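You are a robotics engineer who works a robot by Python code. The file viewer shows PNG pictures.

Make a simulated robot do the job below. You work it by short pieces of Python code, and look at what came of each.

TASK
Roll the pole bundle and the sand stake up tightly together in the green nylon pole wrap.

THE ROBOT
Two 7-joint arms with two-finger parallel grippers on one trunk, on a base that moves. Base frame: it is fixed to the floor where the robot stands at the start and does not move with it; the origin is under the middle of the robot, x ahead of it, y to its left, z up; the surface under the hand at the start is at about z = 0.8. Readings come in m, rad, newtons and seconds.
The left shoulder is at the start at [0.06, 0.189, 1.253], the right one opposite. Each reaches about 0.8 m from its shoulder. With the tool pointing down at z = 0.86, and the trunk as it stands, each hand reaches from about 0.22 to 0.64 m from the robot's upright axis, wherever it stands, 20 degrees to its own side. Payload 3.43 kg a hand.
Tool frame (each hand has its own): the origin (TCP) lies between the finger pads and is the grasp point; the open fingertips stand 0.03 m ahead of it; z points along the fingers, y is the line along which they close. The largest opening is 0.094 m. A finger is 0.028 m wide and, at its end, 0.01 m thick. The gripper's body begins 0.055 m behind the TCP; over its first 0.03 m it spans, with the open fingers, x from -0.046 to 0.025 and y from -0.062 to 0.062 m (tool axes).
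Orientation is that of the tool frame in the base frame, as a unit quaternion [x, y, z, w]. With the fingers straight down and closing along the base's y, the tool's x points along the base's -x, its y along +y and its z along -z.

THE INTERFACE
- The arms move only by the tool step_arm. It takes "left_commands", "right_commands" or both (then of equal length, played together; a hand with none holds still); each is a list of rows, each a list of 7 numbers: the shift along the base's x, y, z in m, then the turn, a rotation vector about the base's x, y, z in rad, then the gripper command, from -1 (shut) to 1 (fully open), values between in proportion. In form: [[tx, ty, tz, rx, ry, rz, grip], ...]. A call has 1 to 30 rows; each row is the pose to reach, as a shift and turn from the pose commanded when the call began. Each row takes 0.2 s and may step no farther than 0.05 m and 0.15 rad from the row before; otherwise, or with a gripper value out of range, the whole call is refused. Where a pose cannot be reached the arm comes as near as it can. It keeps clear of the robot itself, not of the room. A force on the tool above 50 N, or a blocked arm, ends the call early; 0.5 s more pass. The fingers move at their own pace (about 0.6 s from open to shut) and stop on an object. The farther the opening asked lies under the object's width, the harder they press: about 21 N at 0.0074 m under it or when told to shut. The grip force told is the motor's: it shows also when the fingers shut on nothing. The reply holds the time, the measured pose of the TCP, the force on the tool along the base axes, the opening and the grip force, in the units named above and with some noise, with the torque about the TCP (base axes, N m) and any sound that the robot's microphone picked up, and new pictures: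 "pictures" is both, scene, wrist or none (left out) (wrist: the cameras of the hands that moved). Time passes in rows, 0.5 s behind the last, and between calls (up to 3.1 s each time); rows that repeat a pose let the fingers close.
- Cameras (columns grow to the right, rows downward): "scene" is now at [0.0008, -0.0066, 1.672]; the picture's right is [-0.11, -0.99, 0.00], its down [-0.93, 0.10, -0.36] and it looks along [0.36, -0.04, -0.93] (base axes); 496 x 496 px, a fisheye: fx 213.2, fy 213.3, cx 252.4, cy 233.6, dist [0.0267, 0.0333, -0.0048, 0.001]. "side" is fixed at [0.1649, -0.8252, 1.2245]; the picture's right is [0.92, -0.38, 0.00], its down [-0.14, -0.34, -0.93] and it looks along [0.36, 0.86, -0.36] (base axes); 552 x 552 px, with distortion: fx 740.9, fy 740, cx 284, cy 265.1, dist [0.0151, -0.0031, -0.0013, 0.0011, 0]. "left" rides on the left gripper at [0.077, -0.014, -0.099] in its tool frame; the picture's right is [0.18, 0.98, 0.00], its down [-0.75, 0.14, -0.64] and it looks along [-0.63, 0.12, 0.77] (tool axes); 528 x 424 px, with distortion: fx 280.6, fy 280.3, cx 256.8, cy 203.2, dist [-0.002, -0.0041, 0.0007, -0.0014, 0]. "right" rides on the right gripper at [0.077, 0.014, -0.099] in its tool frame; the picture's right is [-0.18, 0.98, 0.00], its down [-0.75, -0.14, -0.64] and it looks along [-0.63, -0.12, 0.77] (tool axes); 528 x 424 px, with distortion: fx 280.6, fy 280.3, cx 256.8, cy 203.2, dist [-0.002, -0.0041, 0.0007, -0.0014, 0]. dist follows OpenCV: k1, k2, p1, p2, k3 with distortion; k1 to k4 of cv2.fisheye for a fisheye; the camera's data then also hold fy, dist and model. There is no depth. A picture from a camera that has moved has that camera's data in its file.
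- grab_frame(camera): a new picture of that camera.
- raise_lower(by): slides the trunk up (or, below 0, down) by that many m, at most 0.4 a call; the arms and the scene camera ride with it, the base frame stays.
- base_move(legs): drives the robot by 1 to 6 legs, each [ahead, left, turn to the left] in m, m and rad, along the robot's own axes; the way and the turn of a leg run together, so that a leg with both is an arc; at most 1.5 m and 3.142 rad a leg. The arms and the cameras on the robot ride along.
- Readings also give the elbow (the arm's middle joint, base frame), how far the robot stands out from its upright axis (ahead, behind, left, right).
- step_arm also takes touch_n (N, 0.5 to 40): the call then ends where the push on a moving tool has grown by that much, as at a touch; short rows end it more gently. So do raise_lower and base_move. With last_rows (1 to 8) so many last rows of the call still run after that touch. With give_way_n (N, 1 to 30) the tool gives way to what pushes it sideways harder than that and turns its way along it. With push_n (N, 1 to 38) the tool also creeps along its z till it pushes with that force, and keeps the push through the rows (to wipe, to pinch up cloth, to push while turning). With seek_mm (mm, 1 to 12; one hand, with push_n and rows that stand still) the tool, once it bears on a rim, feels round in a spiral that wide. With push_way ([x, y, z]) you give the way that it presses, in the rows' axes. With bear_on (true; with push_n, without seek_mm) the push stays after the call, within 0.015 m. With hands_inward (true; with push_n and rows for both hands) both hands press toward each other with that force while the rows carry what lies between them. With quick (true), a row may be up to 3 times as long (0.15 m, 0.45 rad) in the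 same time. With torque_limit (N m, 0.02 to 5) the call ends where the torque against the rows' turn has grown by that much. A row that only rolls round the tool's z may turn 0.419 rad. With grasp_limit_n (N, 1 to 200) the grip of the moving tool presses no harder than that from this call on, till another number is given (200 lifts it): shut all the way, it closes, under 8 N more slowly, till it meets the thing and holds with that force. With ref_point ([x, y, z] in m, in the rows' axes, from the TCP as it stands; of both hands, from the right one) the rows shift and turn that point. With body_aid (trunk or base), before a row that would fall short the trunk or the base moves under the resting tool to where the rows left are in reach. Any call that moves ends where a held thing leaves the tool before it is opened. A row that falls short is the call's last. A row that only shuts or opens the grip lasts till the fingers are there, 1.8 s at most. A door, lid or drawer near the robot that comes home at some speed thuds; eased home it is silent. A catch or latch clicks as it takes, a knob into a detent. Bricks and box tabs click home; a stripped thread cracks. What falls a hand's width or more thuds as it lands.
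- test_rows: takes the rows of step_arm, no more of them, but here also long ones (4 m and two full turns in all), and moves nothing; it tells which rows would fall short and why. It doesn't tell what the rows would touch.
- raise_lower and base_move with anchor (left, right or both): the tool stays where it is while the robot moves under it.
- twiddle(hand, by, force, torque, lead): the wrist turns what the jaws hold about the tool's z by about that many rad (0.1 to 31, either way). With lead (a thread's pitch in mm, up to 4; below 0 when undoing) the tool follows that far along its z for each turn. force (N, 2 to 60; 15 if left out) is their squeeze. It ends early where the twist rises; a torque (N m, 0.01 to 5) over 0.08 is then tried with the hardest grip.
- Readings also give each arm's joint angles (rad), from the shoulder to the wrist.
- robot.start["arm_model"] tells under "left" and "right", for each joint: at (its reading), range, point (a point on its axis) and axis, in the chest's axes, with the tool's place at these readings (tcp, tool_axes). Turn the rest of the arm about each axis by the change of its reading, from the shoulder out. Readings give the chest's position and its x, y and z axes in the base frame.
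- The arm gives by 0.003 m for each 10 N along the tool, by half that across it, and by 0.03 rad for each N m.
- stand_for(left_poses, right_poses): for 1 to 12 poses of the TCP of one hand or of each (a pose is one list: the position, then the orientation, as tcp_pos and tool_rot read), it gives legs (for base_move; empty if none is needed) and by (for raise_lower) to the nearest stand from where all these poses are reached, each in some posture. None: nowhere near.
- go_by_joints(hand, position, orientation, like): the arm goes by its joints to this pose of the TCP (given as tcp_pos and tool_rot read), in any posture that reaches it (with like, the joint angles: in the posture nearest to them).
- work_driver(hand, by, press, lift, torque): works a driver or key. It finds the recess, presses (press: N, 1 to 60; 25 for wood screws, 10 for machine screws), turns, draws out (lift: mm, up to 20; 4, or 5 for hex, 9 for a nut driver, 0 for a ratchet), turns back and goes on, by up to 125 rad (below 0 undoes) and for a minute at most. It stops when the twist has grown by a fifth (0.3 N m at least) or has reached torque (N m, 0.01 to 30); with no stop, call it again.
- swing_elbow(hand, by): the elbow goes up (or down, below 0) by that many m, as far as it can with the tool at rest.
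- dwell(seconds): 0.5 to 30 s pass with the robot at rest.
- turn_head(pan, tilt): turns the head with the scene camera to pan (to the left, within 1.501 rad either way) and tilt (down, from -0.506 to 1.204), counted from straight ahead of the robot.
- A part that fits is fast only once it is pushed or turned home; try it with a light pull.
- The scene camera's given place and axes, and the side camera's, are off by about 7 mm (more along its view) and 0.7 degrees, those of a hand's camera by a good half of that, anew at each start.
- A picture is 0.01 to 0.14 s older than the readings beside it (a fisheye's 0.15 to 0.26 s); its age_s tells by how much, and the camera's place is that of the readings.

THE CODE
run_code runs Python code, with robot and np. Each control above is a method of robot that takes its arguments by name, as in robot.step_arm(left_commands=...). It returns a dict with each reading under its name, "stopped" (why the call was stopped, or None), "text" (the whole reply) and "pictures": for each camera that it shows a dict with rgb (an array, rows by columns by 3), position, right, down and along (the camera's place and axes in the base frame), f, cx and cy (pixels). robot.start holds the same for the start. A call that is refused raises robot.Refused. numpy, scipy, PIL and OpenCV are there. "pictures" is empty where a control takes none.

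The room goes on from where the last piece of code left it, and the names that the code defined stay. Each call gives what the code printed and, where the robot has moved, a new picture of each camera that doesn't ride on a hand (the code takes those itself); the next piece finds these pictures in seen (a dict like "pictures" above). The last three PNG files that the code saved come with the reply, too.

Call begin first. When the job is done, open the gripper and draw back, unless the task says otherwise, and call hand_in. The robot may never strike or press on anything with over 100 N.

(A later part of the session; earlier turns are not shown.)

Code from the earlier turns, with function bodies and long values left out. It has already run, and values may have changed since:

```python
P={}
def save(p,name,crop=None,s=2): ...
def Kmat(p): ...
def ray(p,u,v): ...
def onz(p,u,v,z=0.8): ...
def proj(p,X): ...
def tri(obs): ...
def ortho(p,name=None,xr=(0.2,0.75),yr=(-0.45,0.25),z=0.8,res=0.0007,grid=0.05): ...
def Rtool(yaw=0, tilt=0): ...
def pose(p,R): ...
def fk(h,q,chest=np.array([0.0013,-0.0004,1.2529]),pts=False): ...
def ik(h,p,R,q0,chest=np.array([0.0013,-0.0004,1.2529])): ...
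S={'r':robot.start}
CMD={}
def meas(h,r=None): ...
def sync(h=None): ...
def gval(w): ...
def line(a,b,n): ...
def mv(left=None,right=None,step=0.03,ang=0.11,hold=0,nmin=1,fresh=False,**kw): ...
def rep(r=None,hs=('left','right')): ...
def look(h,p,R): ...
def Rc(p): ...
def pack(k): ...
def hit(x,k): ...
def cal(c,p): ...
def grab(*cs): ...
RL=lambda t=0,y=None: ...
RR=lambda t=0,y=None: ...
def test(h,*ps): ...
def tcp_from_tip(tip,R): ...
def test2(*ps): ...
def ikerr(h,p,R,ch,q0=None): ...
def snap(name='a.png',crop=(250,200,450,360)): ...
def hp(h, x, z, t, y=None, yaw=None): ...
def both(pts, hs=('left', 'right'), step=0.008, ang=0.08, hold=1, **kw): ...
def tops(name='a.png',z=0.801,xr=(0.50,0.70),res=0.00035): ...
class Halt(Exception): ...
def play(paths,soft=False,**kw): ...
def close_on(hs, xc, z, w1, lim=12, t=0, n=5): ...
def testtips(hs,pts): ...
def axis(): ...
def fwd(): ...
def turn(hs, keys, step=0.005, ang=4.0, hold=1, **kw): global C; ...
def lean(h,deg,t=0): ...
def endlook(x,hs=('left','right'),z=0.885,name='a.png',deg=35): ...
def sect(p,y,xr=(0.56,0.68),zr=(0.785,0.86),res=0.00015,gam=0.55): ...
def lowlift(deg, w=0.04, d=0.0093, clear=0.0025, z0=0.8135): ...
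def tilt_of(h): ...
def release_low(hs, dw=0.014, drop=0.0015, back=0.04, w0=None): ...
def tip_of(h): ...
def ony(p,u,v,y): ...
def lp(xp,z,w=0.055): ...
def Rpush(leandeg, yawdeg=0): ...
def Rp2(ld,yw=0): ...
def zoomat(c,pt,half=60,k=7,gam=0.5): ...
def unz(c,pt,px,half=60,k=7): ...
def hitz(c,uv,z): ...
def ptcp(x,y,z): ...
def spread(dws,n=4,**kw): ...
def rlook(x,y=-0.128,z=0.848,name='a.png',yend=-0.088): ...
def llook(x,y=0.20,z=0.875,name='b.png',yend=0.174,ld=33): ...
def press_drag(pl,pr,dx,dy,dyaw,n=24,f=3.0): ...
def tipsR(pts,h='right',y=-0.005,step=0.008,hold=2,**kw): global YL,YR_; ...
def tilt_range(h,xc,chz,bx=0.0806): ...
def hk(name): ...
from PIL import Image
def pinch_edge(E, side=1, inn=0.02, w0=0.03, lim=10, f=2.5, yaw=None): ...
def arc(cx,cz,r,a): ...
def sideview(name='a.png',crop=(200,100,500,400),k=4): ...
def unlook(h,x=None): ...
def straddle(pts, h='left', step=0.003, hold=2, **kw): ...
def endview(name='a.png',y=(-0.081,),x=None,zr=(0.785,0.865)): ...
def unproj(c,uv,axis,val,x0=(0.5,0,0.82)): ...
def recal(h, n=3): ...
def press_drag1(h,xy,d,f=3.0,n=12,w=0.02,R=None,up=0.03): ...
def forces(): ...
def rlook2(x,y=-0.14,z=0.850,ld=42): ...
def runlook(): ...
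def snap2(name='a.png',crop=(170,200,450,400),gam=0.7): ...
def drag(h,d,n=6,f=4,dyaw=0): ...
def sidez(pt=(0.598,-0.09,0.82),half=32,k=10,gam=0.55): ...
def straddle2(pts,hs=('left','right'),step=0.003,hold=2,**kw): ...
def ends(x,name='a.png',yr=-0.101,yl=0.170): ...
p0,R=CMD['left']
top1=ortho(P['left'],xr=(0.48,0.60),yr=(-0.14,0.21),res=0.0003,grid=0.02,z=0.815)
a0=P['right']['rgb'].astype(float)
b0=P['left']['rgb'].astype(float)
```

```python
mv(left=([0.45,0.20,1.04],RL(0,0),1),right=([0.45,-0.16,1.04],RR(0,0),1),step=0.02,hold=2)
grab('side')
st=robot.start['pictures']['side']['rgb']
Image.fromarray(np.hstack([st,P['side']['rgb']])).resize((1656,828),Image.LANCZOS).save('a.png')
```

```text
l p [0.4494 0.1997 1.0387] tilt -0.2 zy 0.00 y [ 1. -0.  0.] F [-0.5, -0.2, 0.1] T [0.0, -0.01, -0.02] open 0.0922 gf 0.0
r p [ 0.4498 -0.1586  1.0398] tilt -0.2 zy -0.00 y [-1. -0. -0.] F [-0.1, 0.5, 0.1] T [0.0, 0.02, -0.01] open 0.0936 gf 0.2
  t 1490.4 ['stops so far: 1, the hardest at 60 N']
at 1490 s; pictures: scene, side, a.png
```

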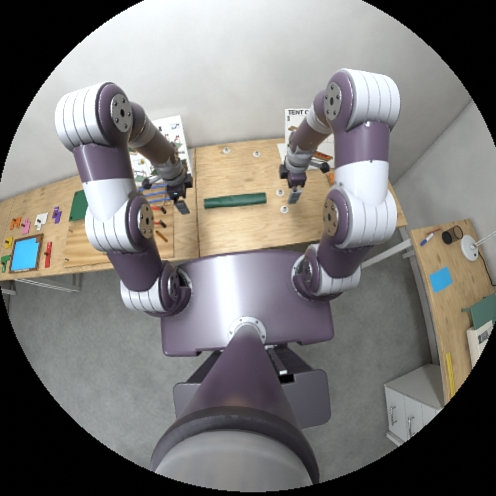

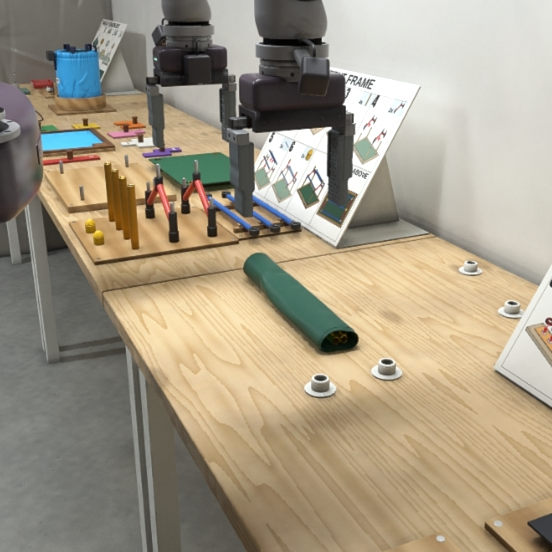

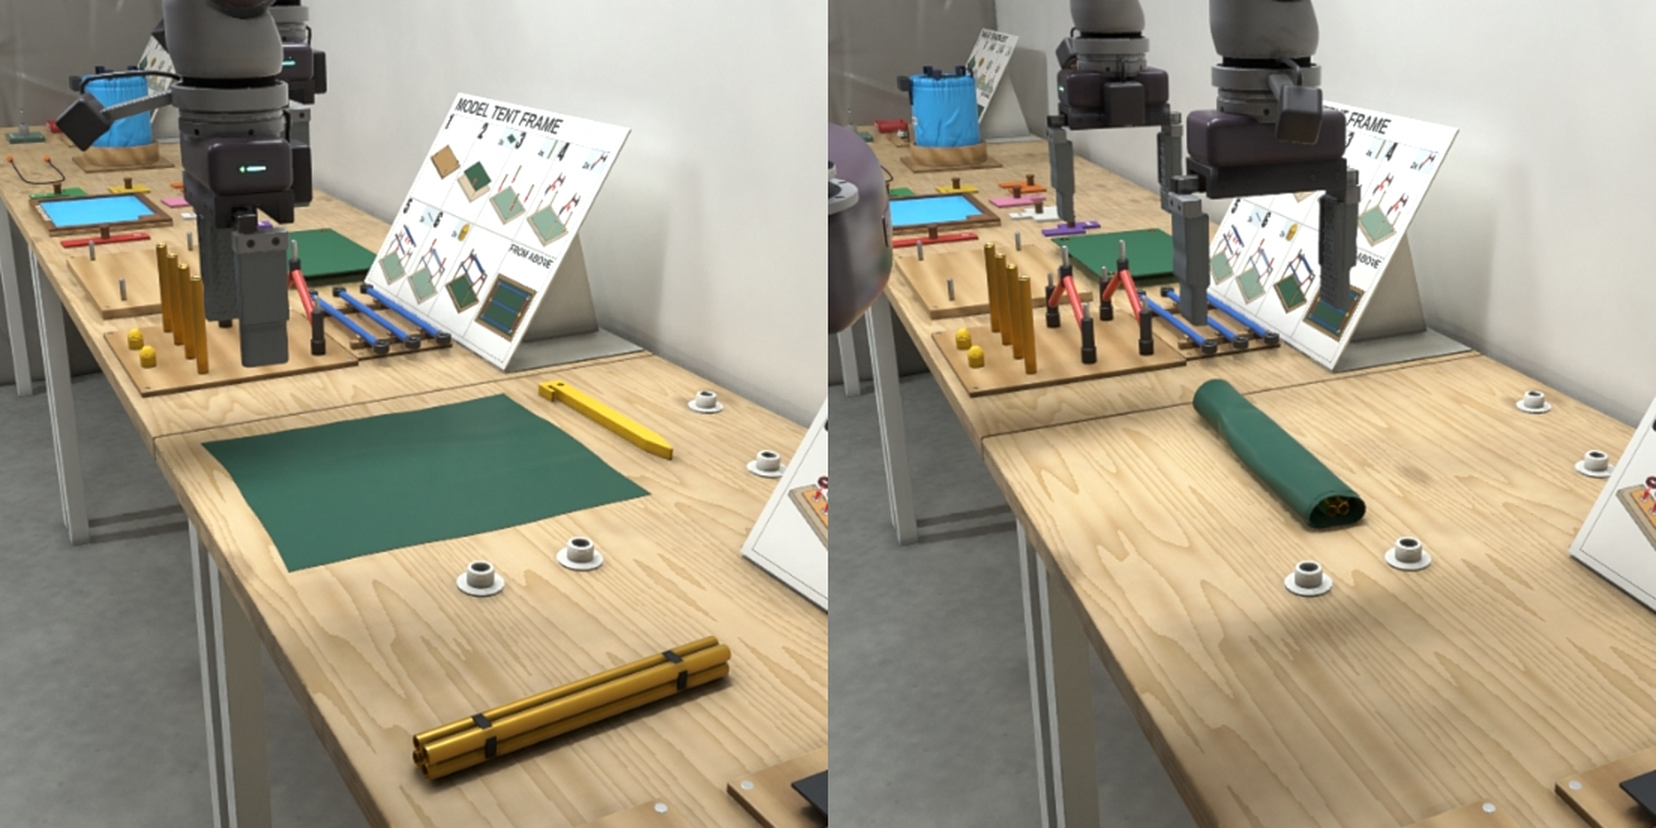

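Request:
hand_in()

```text
Handed in.
```

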